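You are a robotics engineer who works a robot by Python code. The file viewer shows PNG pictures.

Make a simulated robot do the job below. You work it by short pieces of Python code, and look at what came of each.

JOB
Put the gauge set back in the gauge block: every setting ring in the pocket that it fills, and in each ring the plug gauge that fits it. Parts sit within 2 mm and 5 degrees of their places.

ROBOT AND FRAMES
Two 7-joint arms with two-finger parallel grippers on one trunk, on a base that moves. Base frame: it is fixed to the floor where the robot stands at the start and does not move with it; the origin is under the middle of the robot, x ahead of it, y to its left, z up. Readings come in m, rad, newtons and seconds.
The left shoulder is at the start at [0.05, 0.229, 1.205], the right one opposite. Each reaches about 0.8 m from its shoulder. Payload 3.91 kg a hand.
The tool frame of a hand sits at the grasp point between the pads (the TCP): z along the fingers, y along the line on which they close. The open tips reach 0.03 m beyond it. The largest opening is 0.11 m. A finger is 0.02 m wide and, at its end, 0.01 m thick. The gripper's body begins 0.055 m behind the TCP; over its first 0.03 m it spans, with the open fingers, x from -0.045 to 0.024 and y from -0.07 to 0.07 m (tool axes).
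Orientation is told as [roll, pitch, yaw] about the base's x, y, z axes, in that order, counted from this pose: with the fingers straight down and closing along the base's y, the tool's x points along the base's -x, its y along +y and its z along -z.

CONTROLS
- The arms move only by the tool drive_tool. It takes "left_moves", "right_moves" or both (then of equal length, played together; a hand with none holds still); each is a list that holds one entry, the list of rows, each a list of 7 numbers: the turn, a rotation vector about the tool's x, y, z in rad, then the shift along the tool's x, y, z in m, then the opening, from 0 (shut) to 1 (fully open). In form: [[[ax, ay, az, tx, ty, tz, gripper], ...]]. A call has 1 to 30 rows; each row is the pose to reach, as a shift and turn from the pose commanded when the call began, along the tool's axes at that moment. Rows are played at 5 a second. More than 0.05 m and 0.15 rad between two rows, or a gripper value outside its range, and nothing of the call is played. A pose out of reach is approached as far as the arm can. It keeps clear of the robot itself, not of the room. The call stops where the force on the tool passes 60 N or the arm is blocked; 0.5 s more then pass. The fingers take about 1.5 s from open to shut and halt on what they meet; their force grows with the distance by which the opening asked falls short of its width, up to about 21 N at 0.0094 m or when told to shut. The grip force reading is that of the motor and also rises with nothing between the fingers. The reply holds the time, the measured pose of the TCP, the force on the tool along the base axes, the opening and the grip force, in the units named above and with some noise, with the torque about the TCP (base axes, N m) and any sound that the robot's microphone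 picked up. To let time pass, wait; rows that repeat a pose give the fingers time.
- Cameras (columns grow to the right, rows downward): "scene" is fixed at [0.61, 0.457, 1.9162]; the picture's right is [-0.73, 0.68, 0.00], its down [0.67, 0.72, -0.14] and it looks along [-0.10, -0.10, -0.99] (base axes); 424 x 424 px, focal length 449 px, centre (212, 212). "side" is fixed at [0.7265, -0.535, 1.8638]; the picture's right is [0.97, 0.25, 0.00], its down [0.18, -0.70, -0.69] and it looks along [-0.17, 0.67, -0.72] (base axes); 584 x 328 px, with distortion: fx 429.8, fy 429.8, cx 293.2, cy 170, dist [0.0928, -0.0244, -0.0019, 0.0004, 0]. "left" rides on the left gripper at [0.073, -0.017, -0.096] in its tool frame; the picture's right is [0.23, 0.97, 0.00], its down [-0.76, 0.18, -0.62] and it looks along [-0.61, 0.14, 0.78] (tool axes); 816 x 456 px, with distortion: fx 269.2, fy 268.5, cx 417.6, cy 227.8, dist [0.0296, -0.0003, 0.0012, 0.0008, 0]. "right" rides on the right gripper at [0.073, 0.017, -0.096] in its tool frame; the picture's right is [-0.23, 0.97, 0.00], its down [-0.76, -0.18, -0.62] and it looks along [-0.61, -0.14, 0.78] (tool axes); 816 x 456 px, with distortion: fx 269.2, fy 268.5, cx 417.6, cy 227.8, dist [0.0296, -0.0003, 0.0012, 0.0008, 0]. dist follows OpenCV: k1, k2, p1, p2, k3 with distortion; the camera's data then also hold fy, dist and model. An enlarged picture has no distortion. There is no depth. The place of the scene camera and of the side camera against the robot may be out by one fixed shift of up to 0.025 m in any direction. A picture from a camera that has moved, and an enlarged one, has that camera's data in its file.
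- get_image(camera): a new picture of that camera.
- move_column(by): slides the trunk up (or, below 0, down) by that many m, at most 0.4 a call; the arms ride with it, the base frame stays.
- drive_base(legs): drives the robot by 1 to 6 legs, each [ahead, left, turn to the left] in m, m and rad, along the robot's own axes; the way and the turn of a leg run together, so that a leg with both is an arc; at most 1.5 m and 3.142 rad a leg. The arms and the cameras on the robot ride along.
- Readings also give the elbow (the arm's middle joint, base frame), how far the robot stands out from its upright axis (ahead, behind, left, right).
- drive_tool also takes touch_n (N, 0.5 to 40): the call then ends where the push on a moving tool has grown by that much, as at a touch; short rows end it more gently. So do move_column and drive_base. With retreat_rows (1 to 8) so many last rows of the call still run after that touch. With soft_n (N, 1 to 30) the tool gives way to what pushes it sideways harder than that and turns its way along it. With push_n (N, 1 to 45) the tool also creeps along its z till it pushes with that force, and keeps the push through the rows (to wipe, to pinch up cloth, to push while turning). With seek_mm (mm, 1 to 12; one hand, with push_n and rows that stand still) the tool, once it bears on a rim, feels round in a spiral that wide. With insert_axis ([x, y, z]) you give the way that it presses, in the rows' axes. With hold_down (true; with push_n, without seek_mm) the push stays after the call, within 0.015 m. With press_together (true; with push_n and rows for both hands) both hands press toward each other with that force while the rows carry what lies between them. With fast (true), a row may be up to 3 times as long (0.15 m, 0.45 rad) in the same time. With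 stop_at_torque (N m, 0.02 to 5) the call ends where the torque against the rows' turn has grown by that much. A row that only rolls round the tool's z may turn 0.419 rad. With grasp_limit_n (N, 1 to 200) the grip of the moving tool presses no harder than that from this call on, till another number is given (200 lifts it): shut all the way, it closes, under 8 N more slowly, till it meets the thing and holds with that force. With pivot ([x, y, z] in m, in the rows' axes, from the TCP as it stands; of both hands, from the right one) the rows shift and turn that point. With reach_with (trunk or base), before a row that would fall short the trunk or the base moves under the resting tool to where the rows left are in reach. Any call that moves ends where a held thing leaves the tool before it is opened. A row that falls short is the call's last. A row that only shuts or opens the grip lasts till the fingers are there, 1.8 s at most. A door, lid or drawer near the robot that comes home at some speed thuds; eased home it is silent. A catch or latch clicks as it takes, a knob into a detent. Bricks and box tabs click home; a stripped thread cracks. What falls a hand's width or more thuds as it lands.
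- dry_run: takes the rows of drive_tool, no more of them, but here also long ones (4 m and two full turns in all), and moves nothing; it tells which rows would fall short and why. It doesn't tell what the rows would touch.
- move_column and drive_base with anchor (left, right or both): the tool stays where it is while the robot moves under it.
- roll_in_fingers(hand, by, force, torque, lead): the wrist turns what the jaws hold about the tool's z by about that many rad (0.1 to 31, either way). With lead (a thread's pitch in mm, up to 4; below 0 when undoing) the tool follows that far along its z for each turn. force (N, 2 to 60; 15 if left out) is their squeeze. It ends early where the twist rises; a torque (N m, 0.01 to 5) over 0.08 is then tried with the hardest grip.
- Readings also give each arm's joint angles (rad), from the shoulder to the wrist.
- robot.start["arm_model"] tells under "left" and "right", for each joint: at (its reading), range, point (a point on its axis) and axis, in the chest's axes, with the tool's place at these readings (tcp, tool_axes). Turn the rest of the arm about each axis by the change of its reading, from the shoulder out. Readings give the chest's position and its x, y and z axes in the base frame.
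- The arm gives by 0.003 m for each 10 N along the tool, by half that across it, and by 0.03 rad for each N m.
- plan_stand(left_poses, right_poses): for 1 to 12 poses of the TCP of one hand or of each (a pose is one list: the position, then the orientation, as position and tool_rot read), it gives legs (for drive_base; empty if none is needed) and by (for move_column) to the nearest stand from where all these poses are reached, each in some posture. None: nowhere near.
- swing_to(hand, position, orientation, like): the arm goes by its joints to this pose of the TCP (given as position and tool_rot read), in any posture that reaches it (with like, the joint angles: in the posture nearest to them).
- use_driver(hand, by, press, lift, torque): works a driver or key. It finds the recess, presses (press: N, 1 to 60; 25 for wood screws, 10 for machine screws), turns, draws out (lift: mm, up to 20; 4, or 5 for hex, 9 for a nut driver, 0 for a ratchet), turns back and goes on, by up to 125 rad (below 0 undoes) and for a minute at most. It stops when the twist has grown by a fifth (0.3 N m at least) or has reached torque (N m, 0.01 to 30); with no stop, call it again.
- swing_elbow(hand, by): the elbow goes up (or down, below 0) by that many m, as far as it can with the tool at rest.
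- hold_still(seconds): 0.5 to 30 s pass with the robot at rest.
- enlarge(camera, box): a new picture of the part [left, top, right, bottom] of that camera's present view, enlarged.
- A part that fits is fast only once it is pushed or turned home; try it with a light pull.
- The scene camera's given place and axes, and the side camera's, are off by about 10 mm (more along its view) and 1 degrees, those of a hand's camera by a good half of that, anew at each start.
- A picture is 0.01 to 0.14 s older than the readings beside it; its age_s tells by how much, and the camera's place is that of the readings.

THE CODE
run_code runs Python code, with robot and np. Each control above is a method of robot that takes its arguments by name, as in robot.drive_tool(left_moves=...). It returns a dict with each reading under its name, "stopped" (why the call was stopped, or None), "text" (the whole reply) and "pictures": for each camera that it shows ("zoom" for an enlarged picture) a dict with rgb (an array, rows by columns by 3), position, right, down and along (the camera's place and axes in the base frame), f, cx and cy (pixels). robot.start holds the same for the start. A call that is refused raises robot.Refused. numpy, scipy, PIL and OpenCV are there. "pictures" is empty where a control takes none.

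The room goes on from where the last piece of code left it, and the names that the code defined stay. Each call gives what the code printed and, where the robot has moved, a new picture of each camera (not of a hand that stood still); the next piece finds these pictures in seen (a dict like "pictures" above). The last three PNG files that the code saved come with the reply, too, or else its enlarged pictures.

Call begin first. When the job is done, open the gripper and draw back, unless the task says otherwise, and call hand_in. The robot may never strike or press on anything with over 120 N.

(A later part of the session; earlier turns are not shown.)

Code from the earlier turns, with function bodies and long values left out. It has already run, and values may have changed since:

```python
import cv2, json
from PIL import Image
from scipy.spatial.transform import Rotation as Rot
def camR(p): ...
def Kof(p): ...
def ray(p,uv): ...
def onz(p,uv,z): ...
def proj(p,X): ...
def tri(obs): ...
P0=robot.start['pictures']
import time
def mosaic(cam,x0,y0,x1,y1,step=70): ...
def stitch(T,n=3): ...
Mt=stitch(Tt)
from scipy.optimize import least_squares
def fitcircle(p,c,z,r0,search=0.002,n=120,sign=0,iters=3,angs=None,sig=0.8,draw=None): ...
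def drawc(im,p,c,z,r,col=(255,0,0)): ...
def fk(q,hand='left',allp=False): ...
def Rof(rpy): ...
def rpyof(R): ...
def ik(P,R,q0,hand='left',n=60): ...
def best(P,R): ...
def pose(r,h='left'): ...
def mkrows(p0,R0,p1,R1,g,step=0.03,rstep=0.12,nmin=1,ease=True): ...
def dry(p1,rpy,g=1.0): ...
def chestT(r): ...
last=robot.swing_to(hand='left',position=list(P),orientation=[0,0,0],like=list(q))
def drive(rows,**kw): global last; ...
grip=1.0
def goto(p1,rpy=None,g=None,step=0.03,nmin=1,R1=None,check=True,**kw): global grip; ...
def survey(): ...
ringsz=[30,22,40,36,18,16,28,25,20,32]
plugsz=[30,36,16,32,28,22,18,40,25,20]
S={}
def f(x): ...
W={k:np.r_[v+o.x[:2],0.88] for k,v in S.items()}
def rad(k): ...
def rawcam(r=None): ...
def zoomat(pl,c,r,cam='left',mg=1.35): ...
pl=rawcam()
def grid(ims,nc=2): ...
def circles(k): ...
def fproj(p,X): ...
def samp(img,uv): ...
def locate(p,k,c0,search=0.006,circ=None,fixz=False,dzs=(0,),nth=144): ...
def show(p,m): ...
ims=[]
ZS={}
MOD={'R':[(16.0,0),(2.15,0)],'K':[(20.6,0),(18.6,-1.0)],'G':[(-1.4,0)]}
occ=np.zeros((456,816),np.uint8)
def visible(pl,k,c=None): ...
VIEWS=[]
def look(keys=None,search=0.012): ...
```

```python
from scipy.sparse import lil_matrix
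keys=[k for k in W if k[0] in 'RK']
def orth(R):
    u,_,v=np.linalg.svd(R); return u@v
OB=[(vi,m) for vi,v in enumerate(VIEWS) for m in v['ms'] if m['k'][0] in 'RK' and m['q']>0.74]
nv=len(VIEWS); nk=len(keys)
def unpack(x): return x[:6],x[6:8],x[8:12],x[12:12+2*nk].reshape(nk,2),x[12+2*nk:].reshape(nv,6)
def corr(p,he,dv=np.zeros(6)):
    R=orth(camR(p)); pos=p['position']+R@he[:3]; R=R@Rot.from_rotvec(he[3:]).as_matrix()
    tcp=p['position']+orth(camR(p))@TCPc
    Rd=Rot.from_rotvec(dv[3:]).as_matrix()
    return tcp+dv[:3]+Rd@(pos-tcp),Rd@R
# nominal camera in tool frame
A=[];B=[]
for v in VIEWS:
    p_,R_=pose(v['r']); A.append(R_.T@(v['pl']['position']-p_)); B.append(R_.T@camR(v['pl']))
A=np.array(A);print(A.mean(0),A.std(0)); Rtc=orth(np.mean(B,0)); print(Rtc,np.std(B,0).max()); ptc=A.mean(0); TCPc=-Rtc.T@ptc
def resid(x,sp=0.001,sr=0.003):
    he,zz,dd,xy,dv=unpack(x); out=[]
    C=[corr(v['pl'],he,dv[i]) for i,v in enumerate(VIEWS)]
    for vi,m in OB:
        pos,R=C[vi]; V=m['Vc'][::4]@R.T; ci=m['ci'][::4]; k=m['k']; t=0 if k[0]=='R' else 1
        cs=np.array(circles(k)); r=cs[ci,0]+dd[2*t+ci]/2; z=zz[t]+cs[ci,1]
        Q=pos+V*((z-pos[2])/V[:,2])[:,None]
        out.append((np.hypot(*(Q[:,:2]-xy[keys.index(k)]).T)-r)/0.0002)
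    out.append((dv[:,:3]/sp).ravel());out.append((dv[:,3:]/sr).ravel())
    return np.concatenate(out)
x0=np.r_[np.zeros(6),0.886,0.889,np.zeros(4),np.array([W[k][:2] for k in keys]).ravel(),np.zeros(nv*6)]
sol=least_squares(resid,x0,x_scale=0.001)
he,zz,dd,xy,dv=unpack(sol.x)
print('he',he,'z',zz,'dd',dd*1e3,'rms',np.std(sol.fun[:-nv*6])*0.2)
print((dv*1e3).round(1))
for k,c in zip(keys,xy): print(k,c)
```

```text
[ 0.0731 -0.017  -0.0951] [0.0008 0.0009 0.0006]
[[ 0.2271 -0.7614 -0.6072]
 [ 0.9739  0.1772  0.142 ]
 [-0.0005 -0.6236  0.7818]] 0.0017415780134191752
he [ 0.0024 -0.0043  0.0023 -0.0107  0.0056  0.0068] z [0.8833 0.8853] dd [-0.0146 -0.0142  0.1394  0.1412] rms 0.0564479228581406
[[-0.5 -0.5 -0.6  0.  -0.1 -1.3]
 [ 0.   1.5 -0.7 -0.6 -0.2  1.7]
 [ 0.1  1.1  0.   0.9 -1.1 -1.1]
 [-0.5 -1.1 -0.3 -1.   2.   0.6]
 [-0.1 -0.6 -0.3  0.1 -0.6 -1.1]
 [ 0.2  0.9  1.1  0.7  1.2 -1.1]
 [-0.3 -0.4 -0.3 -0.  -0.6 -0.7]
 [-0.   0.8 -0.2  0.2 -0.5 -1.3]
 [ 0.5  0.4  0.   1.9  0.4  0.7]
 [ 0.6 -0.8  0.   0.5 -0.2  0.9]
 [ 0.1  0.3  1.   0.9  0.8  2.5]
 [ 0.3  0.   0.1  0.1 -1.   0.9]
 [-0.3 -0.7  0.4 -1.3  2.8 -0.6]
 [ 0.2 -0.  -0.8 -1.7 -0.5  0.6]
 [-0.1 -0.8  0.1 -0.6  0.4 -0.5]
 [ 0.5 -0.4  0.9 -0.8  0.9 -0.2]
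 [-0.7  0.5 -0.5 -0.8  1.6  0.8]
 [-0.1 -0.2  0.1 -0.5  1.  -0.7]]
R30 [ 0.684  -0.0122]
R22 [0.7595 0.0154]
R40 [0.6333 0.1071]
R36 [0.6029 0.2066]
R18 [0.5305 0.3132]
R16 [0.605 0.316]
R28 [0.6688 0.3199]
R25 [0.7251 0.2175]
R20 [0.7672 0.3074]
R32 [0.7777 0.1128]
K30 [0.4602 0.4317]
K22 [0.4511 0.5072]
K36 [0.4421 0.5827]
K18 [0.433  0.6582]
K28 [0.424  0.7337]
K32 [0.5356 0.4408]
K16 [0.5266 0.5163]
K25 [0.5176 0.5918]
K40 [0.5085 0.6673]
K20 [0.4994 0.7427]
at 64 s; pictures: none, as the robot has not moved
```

```python
HE=he.copy(); ZR,ZK=zz
for k,c in zip(keys,xy): W[k]=np.r_[c,ZR if k[0]=='R' else ZK]
MOD['K']=[(20.74,0),(18.74,-1.0)]; MOD['R']=[(15.99,0),(2.14,0)]
def cc(p,d=np.zeros(6)):
    pos,R=corr(p,HE,d); q=dict(p); q['position']=pos; q['right'],q['down'],q['along']=R.T; return q
DV=dv.copy()
def zprofile(p,c,r,zs,near=True,half=0.9):
    v=p['position'][:2]-c[:2]; a=np.arctan2(v[1],v[0])+(0 if near else np.pi)
    th=a+np.linspace(-half,half,40)
    X=np.stack(np.broadcast_arrays(c[0]+r*np.cos(th)[None],c[1]+r*np.sin(th)[None],zs[:,None]),-1)
    return samp(p['rgb'].astype(float),fproj(p,X))
def strip(vi,k,r,near,z0=-0.03,z1=0.005):
    m=[m for m in VIEWS[vi]['ms'] if m['k']==k][0]; p=cc(m['img'],DV[vi]); zs=W[k][2]+np.arange(z1,z0,-0.0001)
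    I=zprofile(p,W[k],r,zs,near); I=cv2.resize(I,(160,len(zs)*2)); I=np.clip(I*1.6,0,255).astype(np.uint8)
    for mm in range(0,int(-z0*1000),2): 
        y=int((z1*1000+mm)*20); cv2.line(I,(0,y),(12,y),(255,255,0),1); cv2.putText(I,str(mm),(14,y+4),0,0.4,(255,255,0))
    cv2.putText(I,k,(60,20),0,0.6,(255,0,0),2); return I
ims=[strip(0,'R18',0.018,True),strip(8,'R40',0.029,True),strip(9,'R16',0.017,True),strip(10,'R22',0.02,True),strip(0,'K32',0.02537,False),strip(0,'K36',0.02737,False),strip(1,'K20',0.01937,False)]
Image.fromarray(np.hstack(ims)).save('a.png')
# scene camera pose from the map
def fs(x):
    q=dict(P0['scene']); R=orth(camR(q))@Rot.from_rotvec(x[3:]).as_matrix(); q['position']=q['position']+x[:3]; q['right'],q['down'],q['along']=R.T
    return np.concatenate([fproj(q,W[k])-fproj(P0['scene'],np.r_[S[k],0.89]) for k in keys if k not in('K18','K28','K40','K20')])
so=least_squares(fs,np.zeros(6)); print(so.x,so.fun.std()); SC=so.x
def sc(p):
    q=dict(p); R=orth(camR(q))@Rot.from_rotvec(SC[3:]).as_matrix(); q['position']=q['position']+SC[:3]; q['right'],q['down'],q['along']=R.T; return q
```

```text
[-0.0118 -0.     -0.0122 -0.012   0.0014 -0.0033] 0.01319761013305851
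at 64 s; pictures: a.png
```

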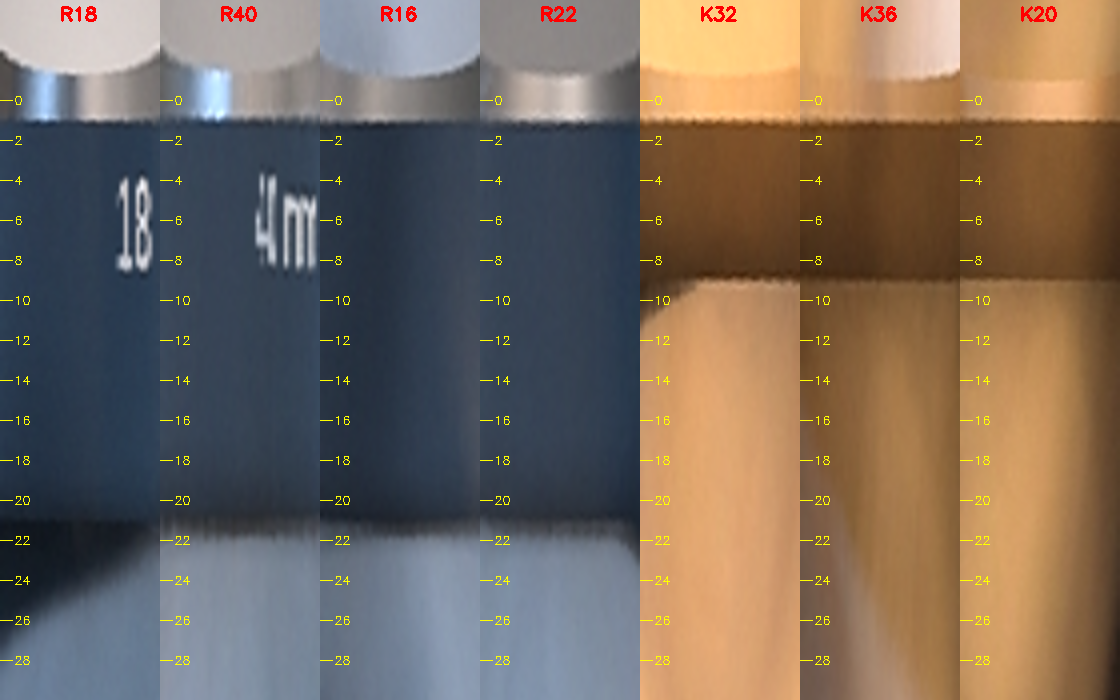

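```python
Ms=sc(Mt)
def triR(rays):
    A=np.zeros((3,3));b=np.zeros(3)
    for o_,v in rays:
        M=np.eye(3)-np.outer(v,v);A+=M;b+=M@o_
    X=np.linalg.solve(A,b)
    return X,[np.linalg.norm(np.cross(X-o_,v)) for o_,v in rays]
for s in sorted(plugsz):
    k='G%d'%s
    rays=[(Ms['position'],ray(Ms,fproj(Mt,np.r_[S[k],0.89]))[0])]
    for vi,v in enumerate(VIEWS):
        for m in v['ms']:
            if m['k']==k and m['q']>0.68:
                p=cc(m['img'],DV[vi]); rays.append((p['position'],ray(p,fproj(m['img'],m['c']))[0]))
    X,e=triR(rays); print(k,X,(np.array(e)*1e3).round(1))
    W[k]=X
tops={'G30':(330.5,102),'G36':(446.5,196),'G16':(694,319),'G32':(1004.5,541.5),'G28':(896,721),'G22':(749,763),'G18':(539,665),'G40':(380,917),'G25':(500,1023),'G20':(747,1211)}
for k,uv in tops.items():
    v=ray(Ms,uv)[0]; o_=Ms['position']; t=(W[k][:2]-o_[:2])@v[:2]/(v[:2]@v[:2]); print(k,o_+t*v)
```

```text
G16 [0.5623 0.1048 0.883 ] [0.2 0.2]
G18 [0.6876 0.162  0.8805] [0.6 0.8 2.  0.6 0.4]
G20 [0.7613 0.3592 0.8809] [0. 0.]
G22 [0.656  0.2405 0.8812] [0.2 0.1 0.  0.1 0.1 0. ]
G25 [0.7817 0.25   0.8808] [0.2 0.1 0.2]
G28 [0.6071 0.265  0.881 ] [0.2 0.1 0.1 0.1]
G30 [ 0.6067 -0.0496  0.8811] [0.3 0.2 0.2]
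G32 [0.5347 0.2429 0.8809] [0.  0.1 0.2 0.  0.1]
G36 [0.5988 0.0061 0.8808] [0.2 0.2 0.2 0.2]
G40 [0.7887 0.1932 0.8814] [0.2 0.1 0.1 0.1]
G30 [ 0.6067 -0.0496  0.9379]
G36 [0.5987 0.0061 0.9362]
G16 [0.5627 0.1047 0.9405]
G32 [0.5349 0.2429 0.9396]
G28 [0.6073 0.265  0.9392]
G22 [0.6559 0.2405 0.9385]
G18 [0.6879 0.1621 0.937 ]
G40 [0.7883 0.1929 0.9385]
G25 [0.7817 0.25   0.9373]
G20 [0.7609 0.3585 0.9377]
at 64 s; pictures: none, as the robot has not moved
```

```python
for s in plugsz:
    k='G%d'%s; v=ray(Ms,fproj(Mt,np.r_[S[k],0.89]))[0]; W[k]=Ms['position']+v*(0.8812-Ms['position'][2])/v[2]
# corrected camera in tool frame
ptc2=ptc+Rtc@HE[:3]; Rtc2=Rtc@Rot.from_rotvec(HE[3:]).as_matrix(); print(ptc2)
def toolcam(p):
    q=dict(p); q['position']=ptc2; q['right'],q['down'],q['along']=Rtc2.T; return q
pl=rawcam(); pt=toolcam(pl)
def planeview(p,X):
    uv=proj(p,X.reshape(-1,3)).reshape(X.shape[:2]+(2,)).astype(np.float32)-0.5
    return cv2.remap(p['rgb'],uv[...,0],uv[...,1],cv2.INTER_LINEAR)
ys=np.arange(-0.1,0.1,0.0002); zs=np.arange(-0.07,0.045,0.0002)
X=np.stack(np.broadcast_arrays(0.01,ys[None,:],zs[:,None]),-1)
I=planeview(pt,X); I=np.clip(I*1.5,0,255).astype(np.uint8)
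for y in range(-100,100,10): cv2.line(I,(int((y+100)*5),0),(int((y+100)*5),I.shape[0]),(255,255,0) if y else (255,0,0),1); cv2.putText(I,str(y),(int((y+100)*5)+2,12),0,0.4,(255,255,255))
for z in range(-70,45,10): cv2.line(I,(0,(z+70)*5),(1000,(z+70)*5),(255,255,0) if z else (255,0,0),1); cv2.putText(I,str(z),(2,(z+70)*5+12),0,0.4,(255,255,255))
Image.fromarray(I).save('a.png')
r=robot.enlarge(camera='side',box=[270,80,400,200]); Image.fromarray(r['pictures']['zoom']['rgb']).save('b.png')
```

```text
[ 0.0756 -0.0151 -0.0906]
at 64 s; pictures: a.png, b.png
```

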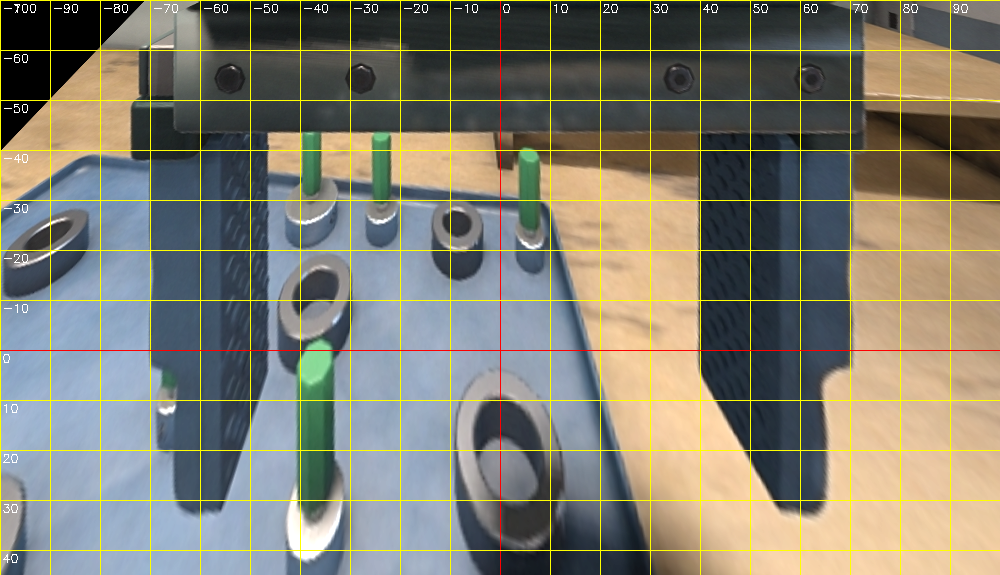

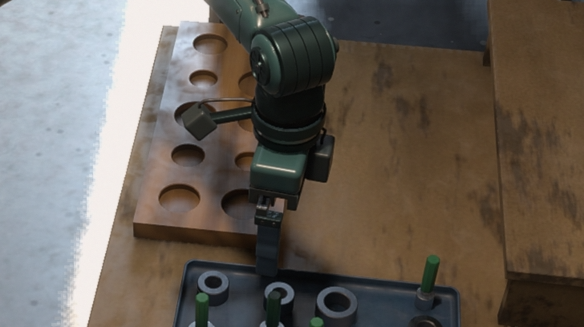

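```python
LM={k:W[k].copy() for k in keys}      # landmarks now present
OBJ={k:W[k].copy() for k in W if k[0] in 'RG'}   # movable things, where they are now (top centre)
def clear(c,yaw,w,skip,handle_only=False):
    e=np.array([[np.cos(yaw),np.sin(yaw)],[-np.sin(yaw),np.cos(yaw)]]); m=1
    for k,o_ in OBJ.items():
        if k in skip: continue
        d=np.abs(e@(o_[:2]-c[:2])); n=int(k[1:])/1000
        sh=[]
        if not handle_only: sh.append(((n+0.018)/2 if k[0]=='R' else n/2,0.011,0.011))
        if k[0]=='G': sh.append((0.0075,0.013,0.019))
        for r,hx,t in sh:
            m=min(m,np.hypot(max(d[0]-hx,0),max(w/2-d[1],d[1]-w/2-t,0))-r)
    return m
def bestyaw(c,w,skip,pref=0,lim=1.3,good=0.015,**kw):
    ys=np.arange(-lim,lim+.01,0.05); cl=np.array([clear(c,y,w,skip,**kw) for y in ys])
    i=np.argmax(np.minimum(cl,good)-0.001*np.abs(ys-pref)); return round(ys[i],2),round(cl[i],4)
for s in sorted(ringsz): print(s,bestyaw(W['R%d'%s],(s+18+12)/1000,['R%d'%s]))
held=None   # (key, top centre in tool frame)
def occluded(pos,X,pt_,Rt_,w):
    o_=Rt_.T@(pos-pt_); D=(X-pos)@Rt_; t=np.linspace(0.02,0.995,200)
    Q=o_+D[:,None,:]*t[None,:,None]; x,y,z=Q[...,0],np.abs(Q[...,1]),Q[...,2]
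    hit=(np.abs(x)<0.013)&(y>w/2-0.002)&(y<w/2+0.017)&(z<0.033)
    hit|=(x<0.027)&(x>-0.047)&(y<0.075)&(z<-0.05)
    if held is not None:
        k,c=held; n=int(k[1:])/1000; rr=np.hypot(x-c[0],Q[...,1]-c[1])
        hit|=(rr<((n+0.018)/2 if k[0]=='R' else n/2)+0.001)&(z>c[2]-0.001)&(z<c[2]+0.023)
    h=hit.any(1)
    Qw=pos+(X-pos)[:,None,:]*t[None,:,None]
    for k,c in OBJ.items():
        n=int(k[1:])/1000; rr=np.hypot(Qw[...,0]-c[0],Qw[...,1]-c[1]); z=Qw[...,2]
        h|=((rr<((n+0.018)/2 if k[0]=='R' else n/2))&(z<c[2]-0.0005)).any(1)
        if k[0]=='G': h|=((rr<0.008)&(z<c[2]+0.058)).any(1)
    return h
def toolof(pos,R):
    Rt=R@Rtc2.T; return pos-Rt@ptc2,Rt
FIX=None
def fix(nmax=4,verbose=True):
    global FIX,PL
    pl=rawcam(); PL=pl; pc=cc(pl); pt_,Rt_=toolof(pc['position'],camR(pc)); w=last['left_width']
    cand=[]; th=np.linspace(0,2*np.pi,24,endpoint=False)
    for k,c in LM.items():
        v=c-pc['position']; d=np.linalg.norm(v)
        if d>0.3 or -v[2]/d<0.55 or v@pc['along']<0.05: continue
        r=circles(k)[0][0]; X=c+np.c_[r*np.cos(th),r*np.sin(th),0*th]; uv=proj(pc,X)
        vis=(uv[:,0]>5)&(uv[:,0]<811)&(uv[:,1]>5)&(uv[:,1]<451)&~occluded(pc['position'],X,pt_,Rt_,w)
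        if vis.mean()>0.55: cand.append((vis.mean()/d,k,vis.mean()))
    ms=[]
    for _,k,vf in sorted(cand,reverse=True)[:nmax]:
        z=zoomat(pc,LM[k],rad(k)+0.002,mg=1.1)
        if z is None: continue
        zc=cc(z); m=locate(zc,k,LM[k],search=0.004,dzs=(-0.002,0,0.002))
        if m is None or m['q']<0.55*vf or np.abs(m['c']-LM[k]).max()>0.005: continue
        m['img']=zc; ms.append(m)
    def rs(x):
        pos,R=corr(pl,HE,x); out=[x[:3]/0.001,x[3:]/0.002]
        for m in ms:
            V=m['Vc'][::2]@R.T; cs=np.array(circles(m['k']))[m['ci'][::2]]; c=LM[m['k']]
            Q=pos+V*((c[2]+cs[:,1]-pos[2])/V[:,2])[:,None]
            out.append((np.hypot(*(Q[:,:2]-c[:2]).T)-cs[:,0])/0.0002)
        return np.concatenate(out)
    s=least_squares(rs,np.zeros(6),x_scale=0.001,loss='soft_l1')
    pos,R=corr(pl,HE,s.x); pt_,Rt_=toolof(pos,R)
    FIX=dict(p=pt_,R=Rt_,d=s.x,ms=ms,t=last['time'])
    if verbose: print(' fix',pt_,(rpyof(Rt_)).round(4),'vs read',((pt_-np.array(last['left_position']))*1e3).round(1),[(m['k'],round(m['q'],2)) for m in ms],'rms',round(np.std(s.fun[6:])*0.2,3) if ms else None)
    return pt_,Rt_
def rel(p0,R0,p1,R1,g=None,step=0.02,nmin=1,hold=0,**kw):
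    global grip
    if g is not None: grip=g
    rows=mkrows(p0,R0,np.array(p1,float),R1,grip,step=step,nmin=nmin); rows+=[rows[-1]]*hold
    r=drive(rows,**kw)
    if r['stopped'] and 'touch_n' not in kw: raise Exception(r['text'])
    return r
k='R18'; yaw,_=bestyaw(W[k],0.048,[k]); goto(np.r_[W[k][:2],0.98],(0,0,yaw),g=0.048/0.11); p,R=fix()
rel(p,R,np.r_[W[k][:2],0.93],Rof((0,0,yaw))); p,R=fix()
rel(p,R,np.r_[W[k][:2],0.92],Rof((0,0,yaw))); p,R=fix()
print(W[k],yaw,last['left_width'])
```

```text
16 (np.float64(0.85), np.float64(0.0119))
18 (np.float64(0.0), np.float64(0.0192))
20 (np.float64(-0.65), np.float64(0.0152))
22 (np.float64(0.0), np.float64(0.0358))
25 (np.float64(0.0), np.float64(0.0182))
28 (np.float64(0.0), np.float64(0.0238))
30 (np.float64(0.0), np.float64(0.0445))
32 (np.float64(0.0), np.float64(0.0186))
36 (np.float64(0.7), np.float64(0.0159))
40 (np.float64(0.0), np.float64(0.0299))
 fix [0.531  0.3135 0.9826] [ 0.0031  0.0006 -0.0009] vs read [-0.1  0.  -0.6] [('R18', np.float64(1.0)), ('K30', np.float64(0.97)), ('R16', np.float64(0.97)), ('K32', np.float64(0.94))] rms 0.047
 fix [0.529  0.3141 0.9288] [ 0.0032  0.0018 -0.0012] vs read [-0.8 -0.8 -1.5] [('R18', np.float64(0.93)), ('K30', np.float64(0.91)), ('K32', np.float64(0.94)), ('R16', np.float64(0.94))] rms 0.046
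 fix [0.5299 0.312  0.9195] [-0.0033 -0.0045 -0.0007] vs read [ 0.3 -0.7 -0.6] [('R18', np.float64(0.9)), ('K30', np.float64(0.89)), ('K32', np.float64(0.95))] rms 0.048
[0.5305 0.3132 0.8833] 0.0 0.0482
at 67 s; pictures: scene, left, side, 304_zoom.png, 305_zoom.png, 306_zoom.png
```

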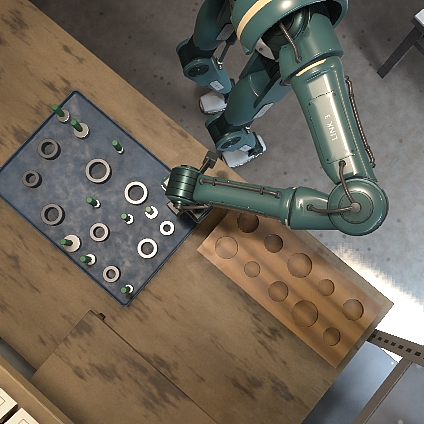

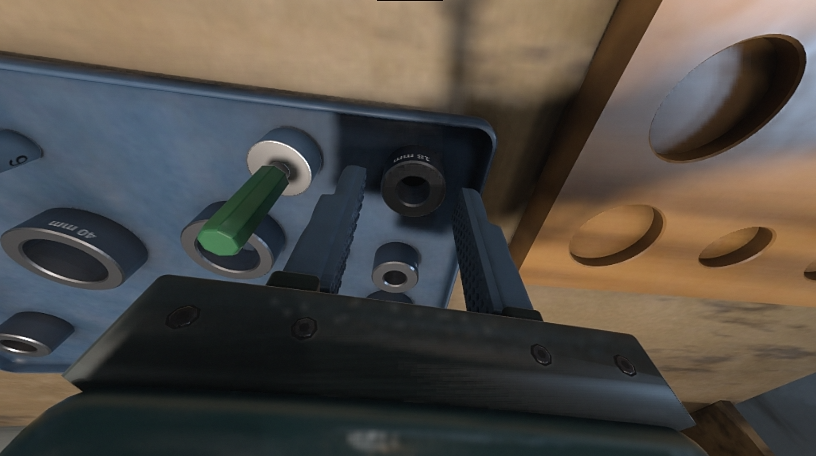

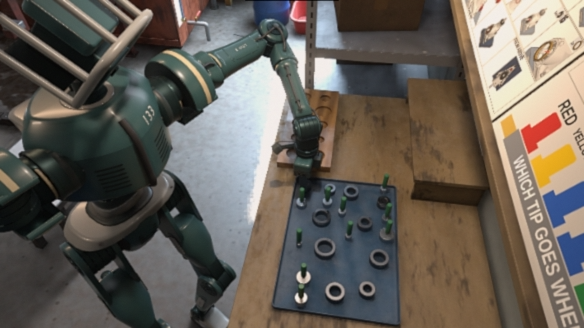

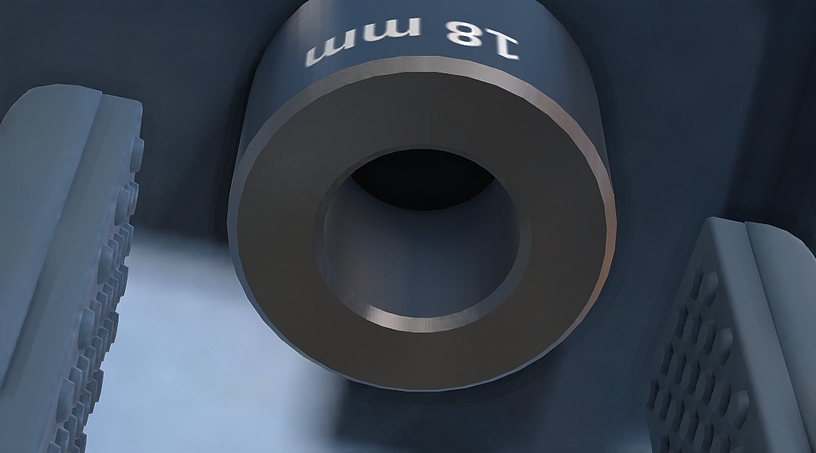

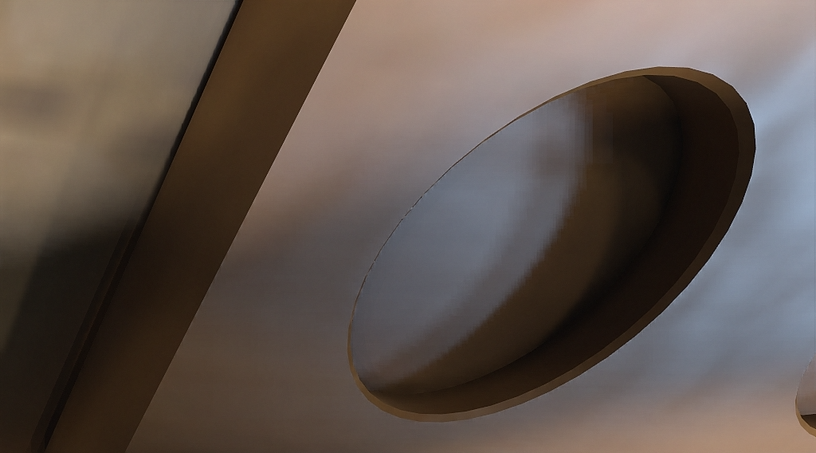

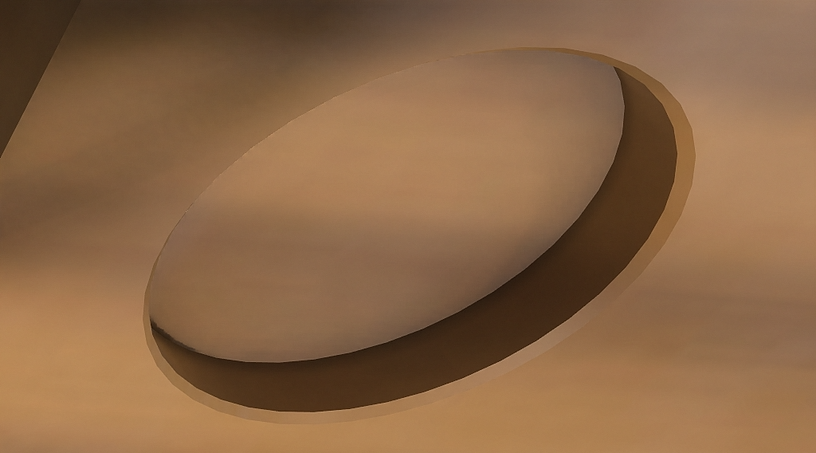

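```python
last=robot.hold_still(seconds=1.0); p,R=fix()
tp=np.r_[W[k][:2],0.92]; tR=Rof((0,0,yaw))
for i in range(4):
    rel(p,R,tp,tR,hold=2); p,R=fix(); print('   err',((p-tp)*1e3).round(2),last['time'])
for i in range(3):
    tp=tp-[0,0,0.005]
    rel(p,R,tp,tR,hold=2); p,R=fix(); print('   err',((p-tp)*1e3).round(2),last['time'])
Image.fromarray(PL['rgb']).save('a.png')
```

```text
fix [0.5299 0.3126 0.9195] [-0.0027 -0.0044 -0.0009] vs read [ 0.3 -0.6 -0.6] [('R18', np.float64(0.9)), ('K30', np.float64(0.9)), ('K32', np.float64(0.94))] rms 0.053
 fix [0.531  0.3135 0.9196] [-0.003   0.0017 -0.0016] vs read [ 0.3 -1.  -0.4] [('R18', np.float64(0.91)), ('K30', np.float64(0.9)), ('K32', np.float64(0.94))] rms 0.048
   err [ 0.43  0.33 -0.38] 68.3
 fix [0.5304 0.313  0.9195] [-0.0025  0.0021 -0.0009] vs read [0.2 0.1 0.1] [('R18', np.float64(0.91)), ('K30', np.float64(0.88)), ('K32', np.float64(0.97))] rms 0.05
   err [-0.14 -0.24 -0.49] 69.0
 fix [0.5303 0.3129 0.9195] [-0.0029  0.0017 -0.0012] vs read [0.1 0.1 0.1] [('R18', np.float64(0.9)), ('K30', np.float64(0.9)), ('K32', np.float64(0.93))] rms 0.05
   err [-0.2  -0.32 -0.47] 69.7
 fix [0.5309 0.3134 0.9206] [ 0.0037 -0.0043 -0.001 ] vs read [ 0.6 -0.  -0. ] [('R18', np.float64(0.91)), ('K30', np.float64(0.88)), ('K32', np.float64(0.96)), ('R16', np.float64(0.94))] rms 0.049
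   err [0.32 0.16 0.56] 70.4
 fix [0.5303 0.3128 0.9155] [ 0.0005 -0.0007  0.0057] vs read [-0.7  0.4 -0.4] [('R18', np.float64(0.89)), ('K30', np.float64(0.91)), ('K32', np.float64(0.91))] rms 0.051
   err [-0.19 -0.38  0.47] 71.2
 fix [0.5302 0.3128 0.9108] [ 0.0012 -0.0007  0.0039] vs read [-0.4  0.1 -0.8] [('R18', np.float64(0.89)), ('K32', np.float64(0.9)), ('K30', np.float64(0.87))] rms 0.052
   err [-0.31 -0.39  0.76] 71.8
 fix [0.5294 0.3133 0.9044] [ 0.0011 -0.     -0.0048] vs read [ 0.2  0.7 -0.3] [('R18', np.float64(0.87)), ('K32', np.float64(0.88)), ('K30', np.float64(0.71))] rms 0.054
   err [-1.14  0.1  -0.58] 72.5
at 73 s; pictures: scene, left, side, a.png
```

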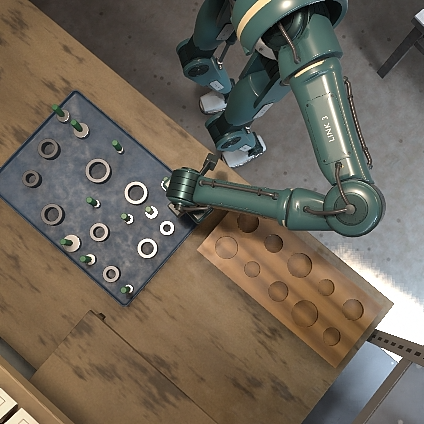

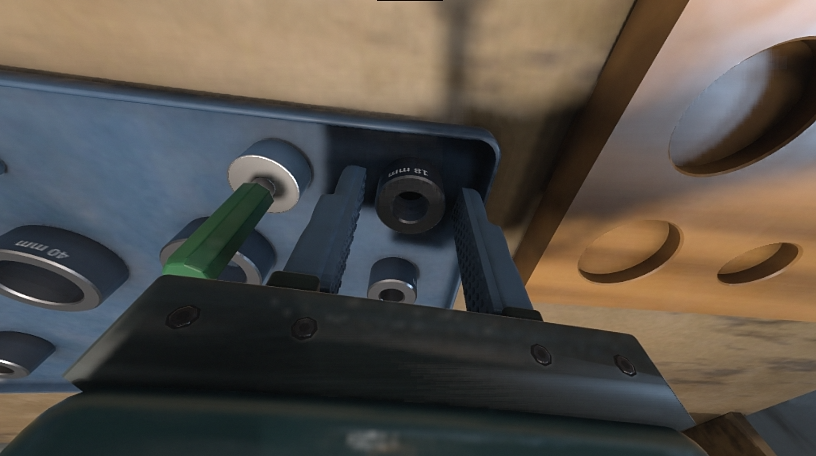

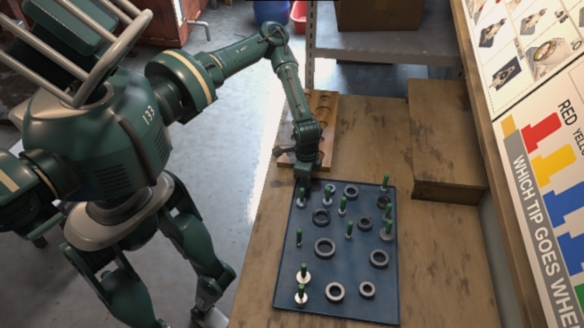

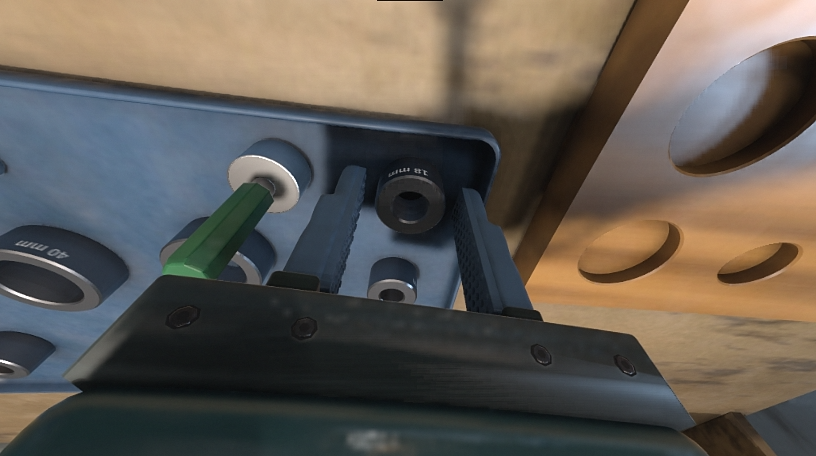

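```python
def setgrip(g,n=1,**kw):
    global grip; grip=g
    return drive([[0,0,0,0,0,0,g]]*n,**kw)
def brief(r=None):
    r=r or last; print('  t',r['time'],'stop',r['stopped'],'p',r['left_position'],'F',r['left_contact_force'],'M',r['left_moment'],'w',r['left_width'],'gf',r['left_finger_force'], [l for l in r['text'].split('\n') if 'sound' in l or 'heard' in l])
def fit5(m,p,circ):
    # full pose of a circle pair, in the frame of camera dict p
    V=m['Vc']@camR(p).T; cs=np.array(circ)[m['ci']]
    def rs(x):
        n=np.array([x[3],x[4],1.]);n/=np.linalg.norm(n); c=x[:3]+cs[:,1:2]*n
        Q=p['position']+V*(((c-p['position'])@n)/(V@n))[:,None]
        return np.linalg.norm(Q-c,axis=1)-cs[:,0]
    s=least_squares(rs,np.r_[m['c'],0,0],x_scale=[.001,.001,.001,.01,.01],loss='soft_l1',f_scale=0.0001)
    return s.x[:3],s.x[3:],s.fun.std()
FL=np.diag([-1.,1,-1])   # 'upright' tool frame: x forward, z up
def upcam(p):
    q=dict(p); q['position']=FL@ptc2; q['right'],q['down'],q['along']=(FL@Rtc2).T; return q
def inhand_ring(k,guess):
    pl=rawcam(); c0=FL@np.array(guess); z=upcam(zoomat(upcam(pl),c0,rad(k)+0.003,mg=1.15))
    m=locate(z,k,c0,search=0.005,dzs=(-0.003,-0.0015,0,0.0015,0.003)); c,t,rms=fit5(m,z,circles(k))
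    n=np.r_[t,1];n/=np.linalg.norm(n)
    print(' in hand',k,(FL@c*1e3).round(2),'tilt',t.round(4),'q',round(m['q'],2),'rms',round(rms*1e3,3))
    return FL@c,FL@n,show(z,m),m['q']
rel(p,R,np.r_[W[k][:2],0.9033],R,hold=1); p,R=fix()
setgrip(0.0); brief()
LM.pop(k); OBJ.pop(k); held=(k,np.array([0,0,0.02]))
c,n,im,q=inhand_ring(k,held[1])
p,R=pose(last); rel(p,R,p+[0,0,0.02],R,step=0.005); brief()
c,n,im2,q=inhand_ring(k,held[1]); Image.fromarray(grid([im,im2])).save('a.png')
```

```text
fix [0.5306 0.3124 0.9032] [ 0.0011  0.0001 -0.0044] vs read [ 0.8 -0.6  0.1] [('R18', np.float64(0.87)), ('K32', np.float64(0.86)), ('K30', np.float64(0.66))] rms 0.053
  t 73.6 stop None p [0.5299, 0.3132, 0.9031] F [0.4, 1.2, -0.4] M [-0.02, 0.0, 0.02] w 0.0355 gf 21.8 []
 in hand R18 [-0.   -0.04 20.04] tilt [-0.0056 -0.002 ] q 0.86 rms 0.041
  t 75.0 stop None p [0.5306, 0.3151, 0.9241] F [0.7, -0.2, -0.7] M [-0.02, -0.02, 0.0] w 0.0355 gf 21.4 []
 in hand R18 [ 0.05 -0.04 19.97] tilt [-0.0022  0.0019] q 0.9 rms 0.04
at 75 s; pictures: scene, left, side, a.png
```

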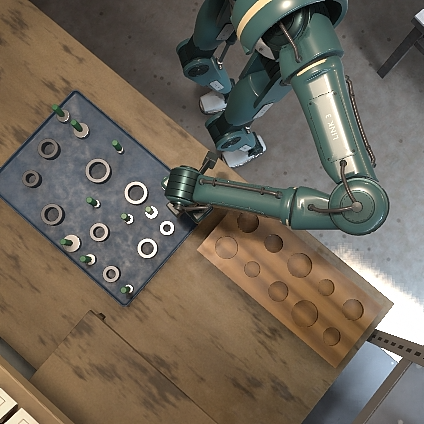

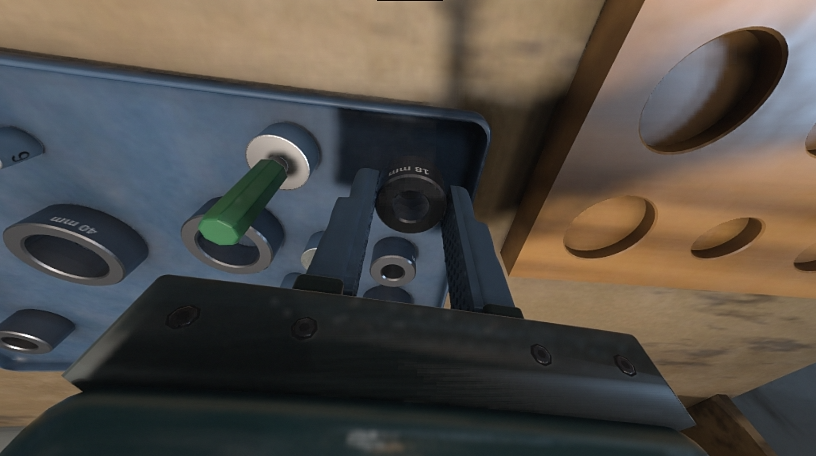

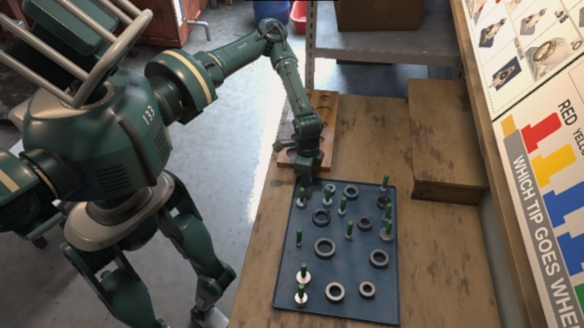

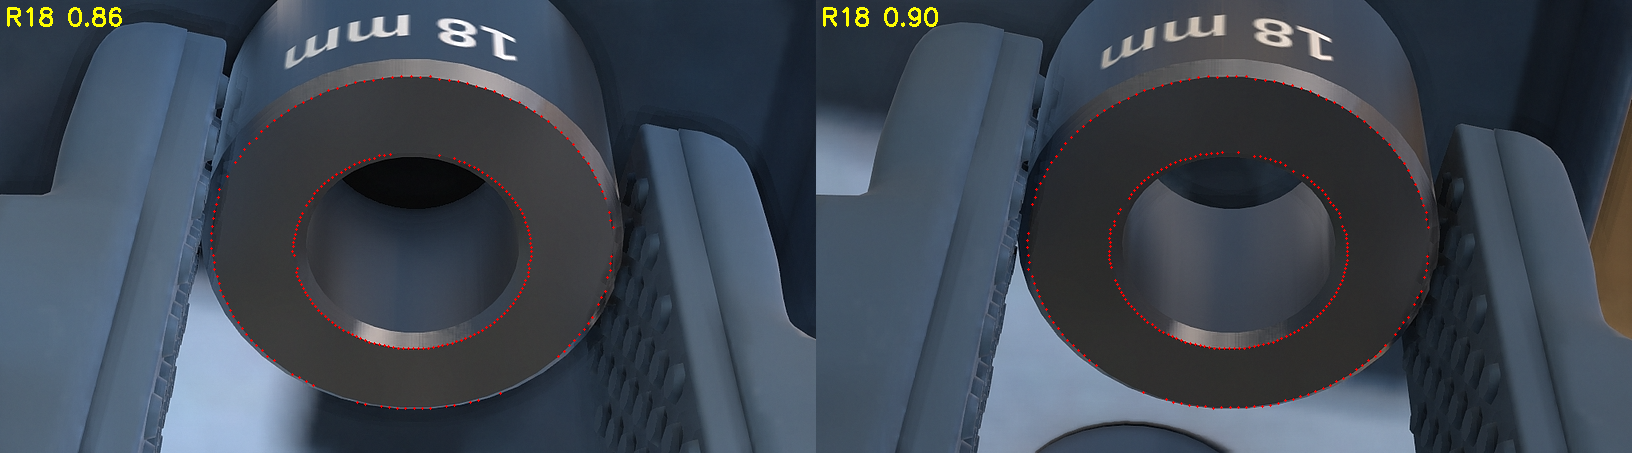

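```python
ZT=1.01
def align(target,bottom,yaw,tol=0.00035,n=5,R1=None):
    # bring tool point 'bottom' to world 'target'
    for i in range(n+1):
        p,R=fix(verbose=False); e=target-(p+R@bottom)
        Rw=Rof((0,0,yaw)) if R1 is None else R1
        tilt=np.linalg.norm(np.cross(R[:,2],Rw[:,2]))
        print('   align err',(e*1e3).round(2),'tilt',round(tilt,4),[m['k'] for m in FIX['ms']])
        assert len(FIX['ms'])>=1
        if (np.linalg.norm(e[:2])<tol and abs(e[2])<0.0015 and tilt<0.01) or i==n: return p,R,e
        Rn=Rw if tilt>0.007 else R
        gain=1.0 if np.linalg.norm(e)>0.0015 else 0.7
        rel(p,R,p+R@bottom+e*gain-Rn@bottom,Rn,hold=2,step=0.01)
held=(k,c); bottom=c-0.022*n
p,R=pose(last); goto(np.r_[p[:2],ZT])
K=W['K18']; yaw=0.0
goto(np.r_[K[:2],ZT],(0,0,yaw)); goto(np.r_[K[:2],ZK+0.042+0.015],(0,0,yaw))
c,n,im,q=inhand_ring(k,held[1]); held=(k,c); bottom=c-0.022*n
p,R,e=align(K+[0,0,0.003],bottom,yaw); brief()
z=zoomat(cc(PL),K,0.04,mg=1.1); Image.fromarray(z['rgb']).save('a.png')
```

```text
in hand R18 [ 0.07 -0.05 19.99] tilt [-0.0001  0.0007] q 0.97 rms 0.034
   align err [  1.56  -0.19 -13.95] tilt 0.0025 ['K36', 'K28', 'K22', 'K16']
   align err [-0.21  0.66  0.15] tilt 0.0022 ['K36', 'K28', 'K22']
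   align err [-0.32  0.66  0.18] tilt 0.0023 ['K36', 'K28', 'K22']
   align err [-0.89 -0.31  0.08] tilt 0.0021 ['K36', 'K28', 'K22']
   align err [-0.96 -0.26  0.13] tilt 0.0023 ['K36', 'K28', 'K22']
   align err [ 0.49 -0.31 -0.44] tilt 0.0022 ['K36', 'K28', 'K22']
  t 84.2 stop None p [0.4326, 0.6587, 0.9307] F [-0.3, 0.2, -1.0] M [0.0, 0.01, -0.03] w 0.0355 gf 21.5 []
at 84 s; pictures: scene, left, side, a.png
```

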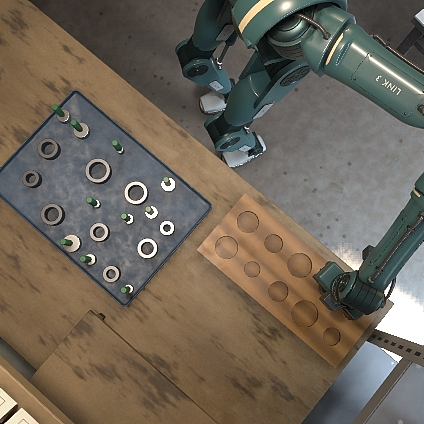

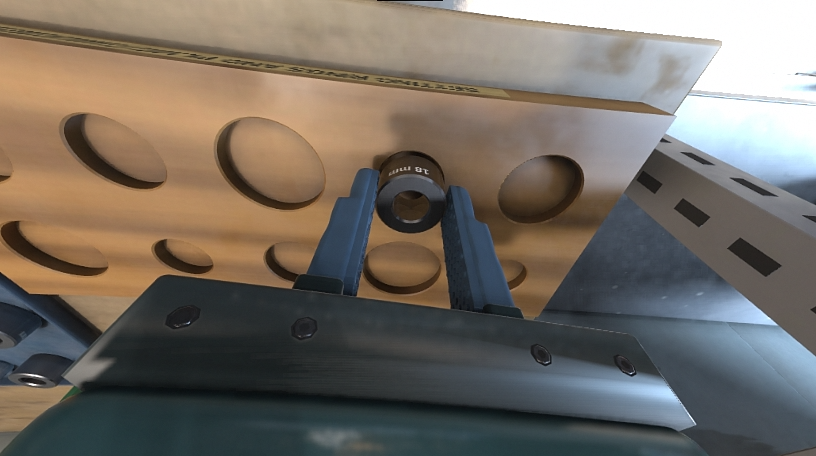

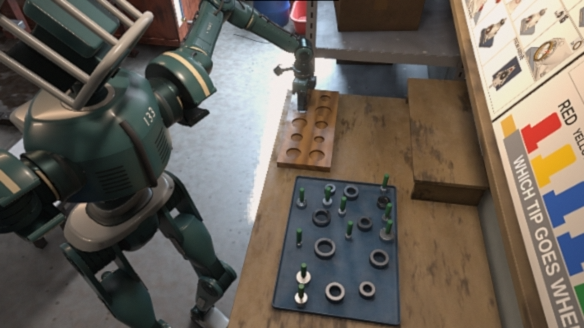

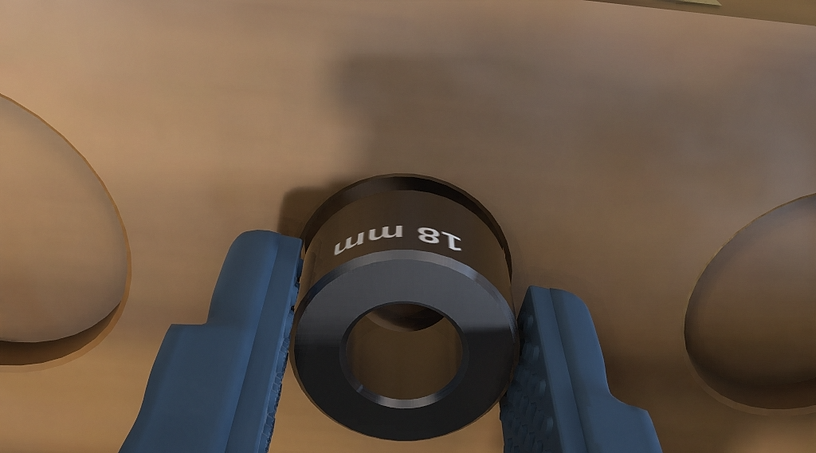

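```python
def down(d,lat=(0,0),touch=6,step=0.002,**kw):
    p,R=pose(last); return rel(p,R,p+np.r_[lat,-d],R,step=step,touch_n=touch,**kw)
down(0.0135); print(last['text'])
p,R=fix(); c,n,im,q=inhand_ring(k,held[1]); print('bottom vs pocket floor',((p+R@(c-0.022*n)-K+[0,0,0.009])*1e3).round(2))
```

```text
time: 86.0
left_position: [0.4331, 0.6596, 0.917]
left_tool_rot: [0.001, -0.002, -0.005]
left_contact_force: [-0.2, 0.3, -1.3]
left_moment: [0.03, 0.0, 0.02]
left_width: 0.0355
left_finger_force: 20.9
left_joint angles: [1.15, 2.115, -1.861, 1.55, 1.854, -0.939, -0.33]
left_elbow: [0.2044, 0.5614, 1.2817]
right_position: [0.1339, -0.4649, 1.0831]
right_tool_rot: [-0.002, 0.003, -1.263]
right_contact_force: [0.5, -0.3, 0.0]
right_moment: [0.02, -0.03, -0.01]
right_width: 0.1101
right_finger_force: 0.0
right_joint angles: [1.689, 2.051, -1.477, 2.222, -1.489, 1.765, -2.07]
right_elbow: [-0.1507, -0.3914, 1.2155]
left joints allow a turn about the tool's z of: [2.618, -3.84]
trunk travel left (down, up): [-0.446, 0.057]
robot x, y, heading: [0.106, 0.0622, -0.365]
stands out: [0.295, 0.295, 0.736, 0.569]
chest position: [0.103, 0.0619, 1.2266]
chest axes: [[0.9331, -0.3595, 0.0], [0.3595, 0.9331, -0.0001], [0.0001, 0.0001, 1.0]]
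 fix [0.4326 0.6582 0.9183] [-0.001  -0.0016 -0.0057] vs read [-0.5 -1.4  1.3] [('K36', np.float64(0.96)), ('K28', np.float64(0.92)), ('K22', np.float64(0.93))] rms 0.047
 in hand R18 [ 0.08 -0.04 19.96] tilt [0.0007 0.0008] q 0.97 rms 0.032
bottom vs pocket floor [-0.44 -0.09  0.  ]
at 86 s; pictures: scene, left, side, 405_zoom.png, 406_zoom.png, 408_zoom.png
```

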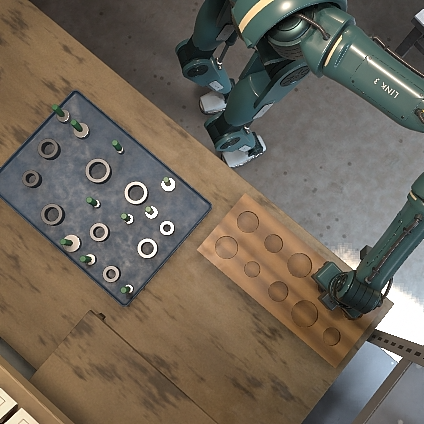

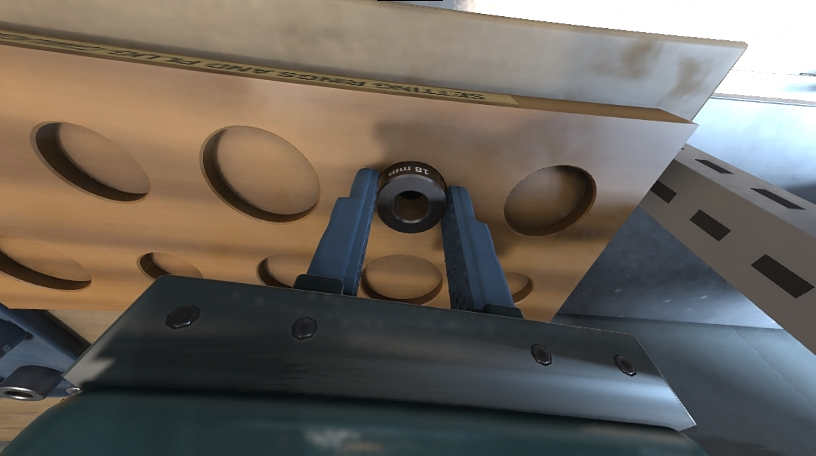

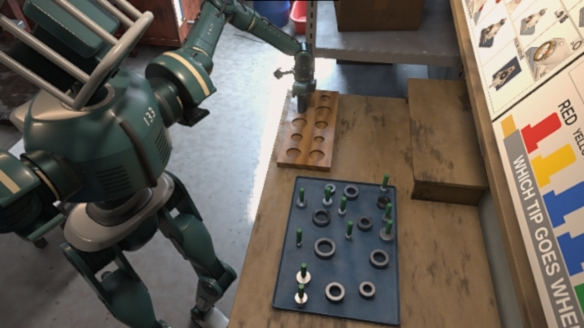

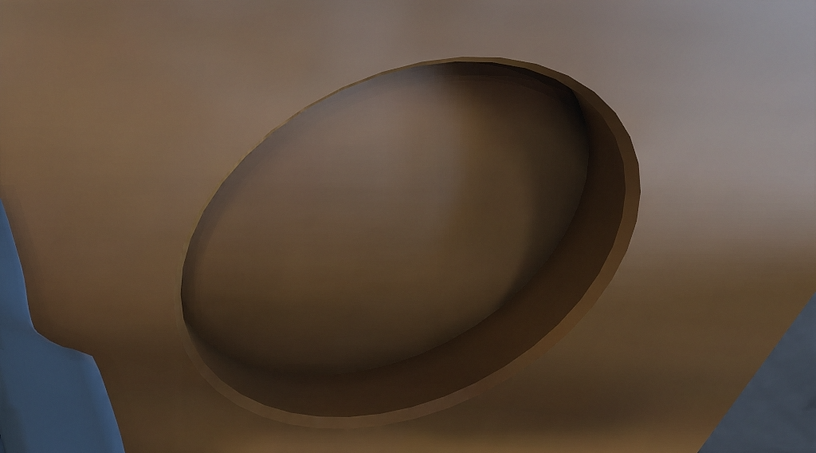

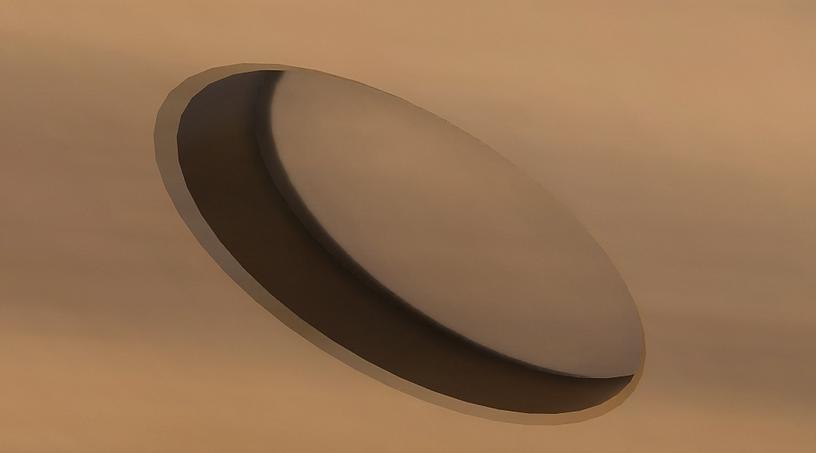

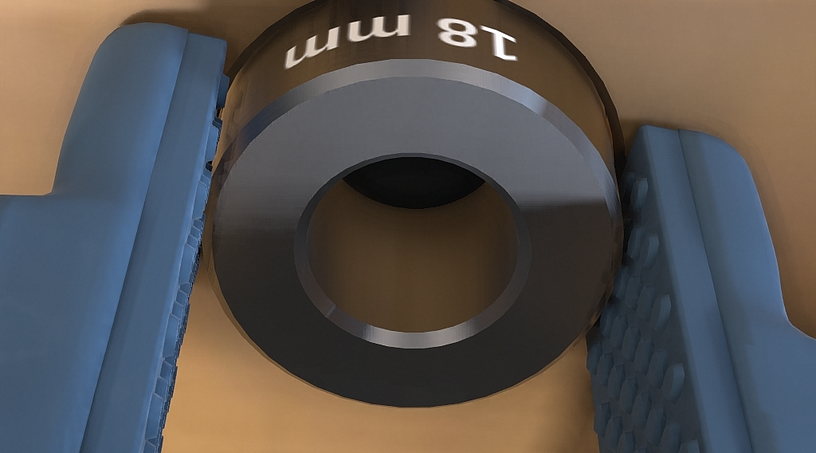

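```python
down(0.002,touch=3,step=0.001); brief()
def release_ring(k):
    global held
    s=int(k[1:]); K=W['K%d'%s]
    setgrip((s+18+10)/110); brief(); held=None
    LM.pop('K%d'%s); OBJ[k]=K+[0,0,0.013]
    p,R=pose(last); rel(p,R,p+[0,0,0.035],R,step=0.012,hold=1)
    p,R=fix(verbose=False); assert len(FIX['ms'])>=1
    z=cc(zoomat(cc(PL),OBJ[k],rad(k)+0.006,mg=1.2),FIX['d']); m=locate(z,k,OBJ[k],search=0.004,dzs=(-0.002,0,0.002,0.004,0.008)); c,t,rms=fit5(m,z,circles(k))
    print(' placed',k,'offset mm',((c-OBJ[k])*1e3).round(2),'tilt',t.round(4),'q',round(m['q'],2),[m['k'] for m in FIX['ms']])
    assert np.abs(c-OBJ[k]).max()<0.001
    OBJ[k]=np.r_[c[:2],ZK+0.013]; LM[k]=OBJ[k].copy()
    return show(z,m)
Image.fromarray(release_ring(k)).save('a.png')
```

```text
t 87.0 stop stopped in row 2 (left hand): the force on the tool changed by as much as was asked; the commanded pose now lies on the row's line, as far along as the tool got p [0.4331, 0.6596, 0.917] F [0.6, 0.6, 0.5] M [0.03, -0.01, 0.03] w 0.0355 gf 20.9 []
  t 87.5 stop None p [0.4331, 0.6596, 0.917] F [-0.1, -0.2, -0.5] M [-0.01, 0.01, 0.0] w 0.0462 gf 0.1 []
 placed R18 offset mm [-0.42 -0.04 -0.14] tilt [-0.0036  0.0005] q 0.93 ['K28', 'K40', 'K36', 'K22']
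at 89 s; pictures: scene, left, side, a.png
```

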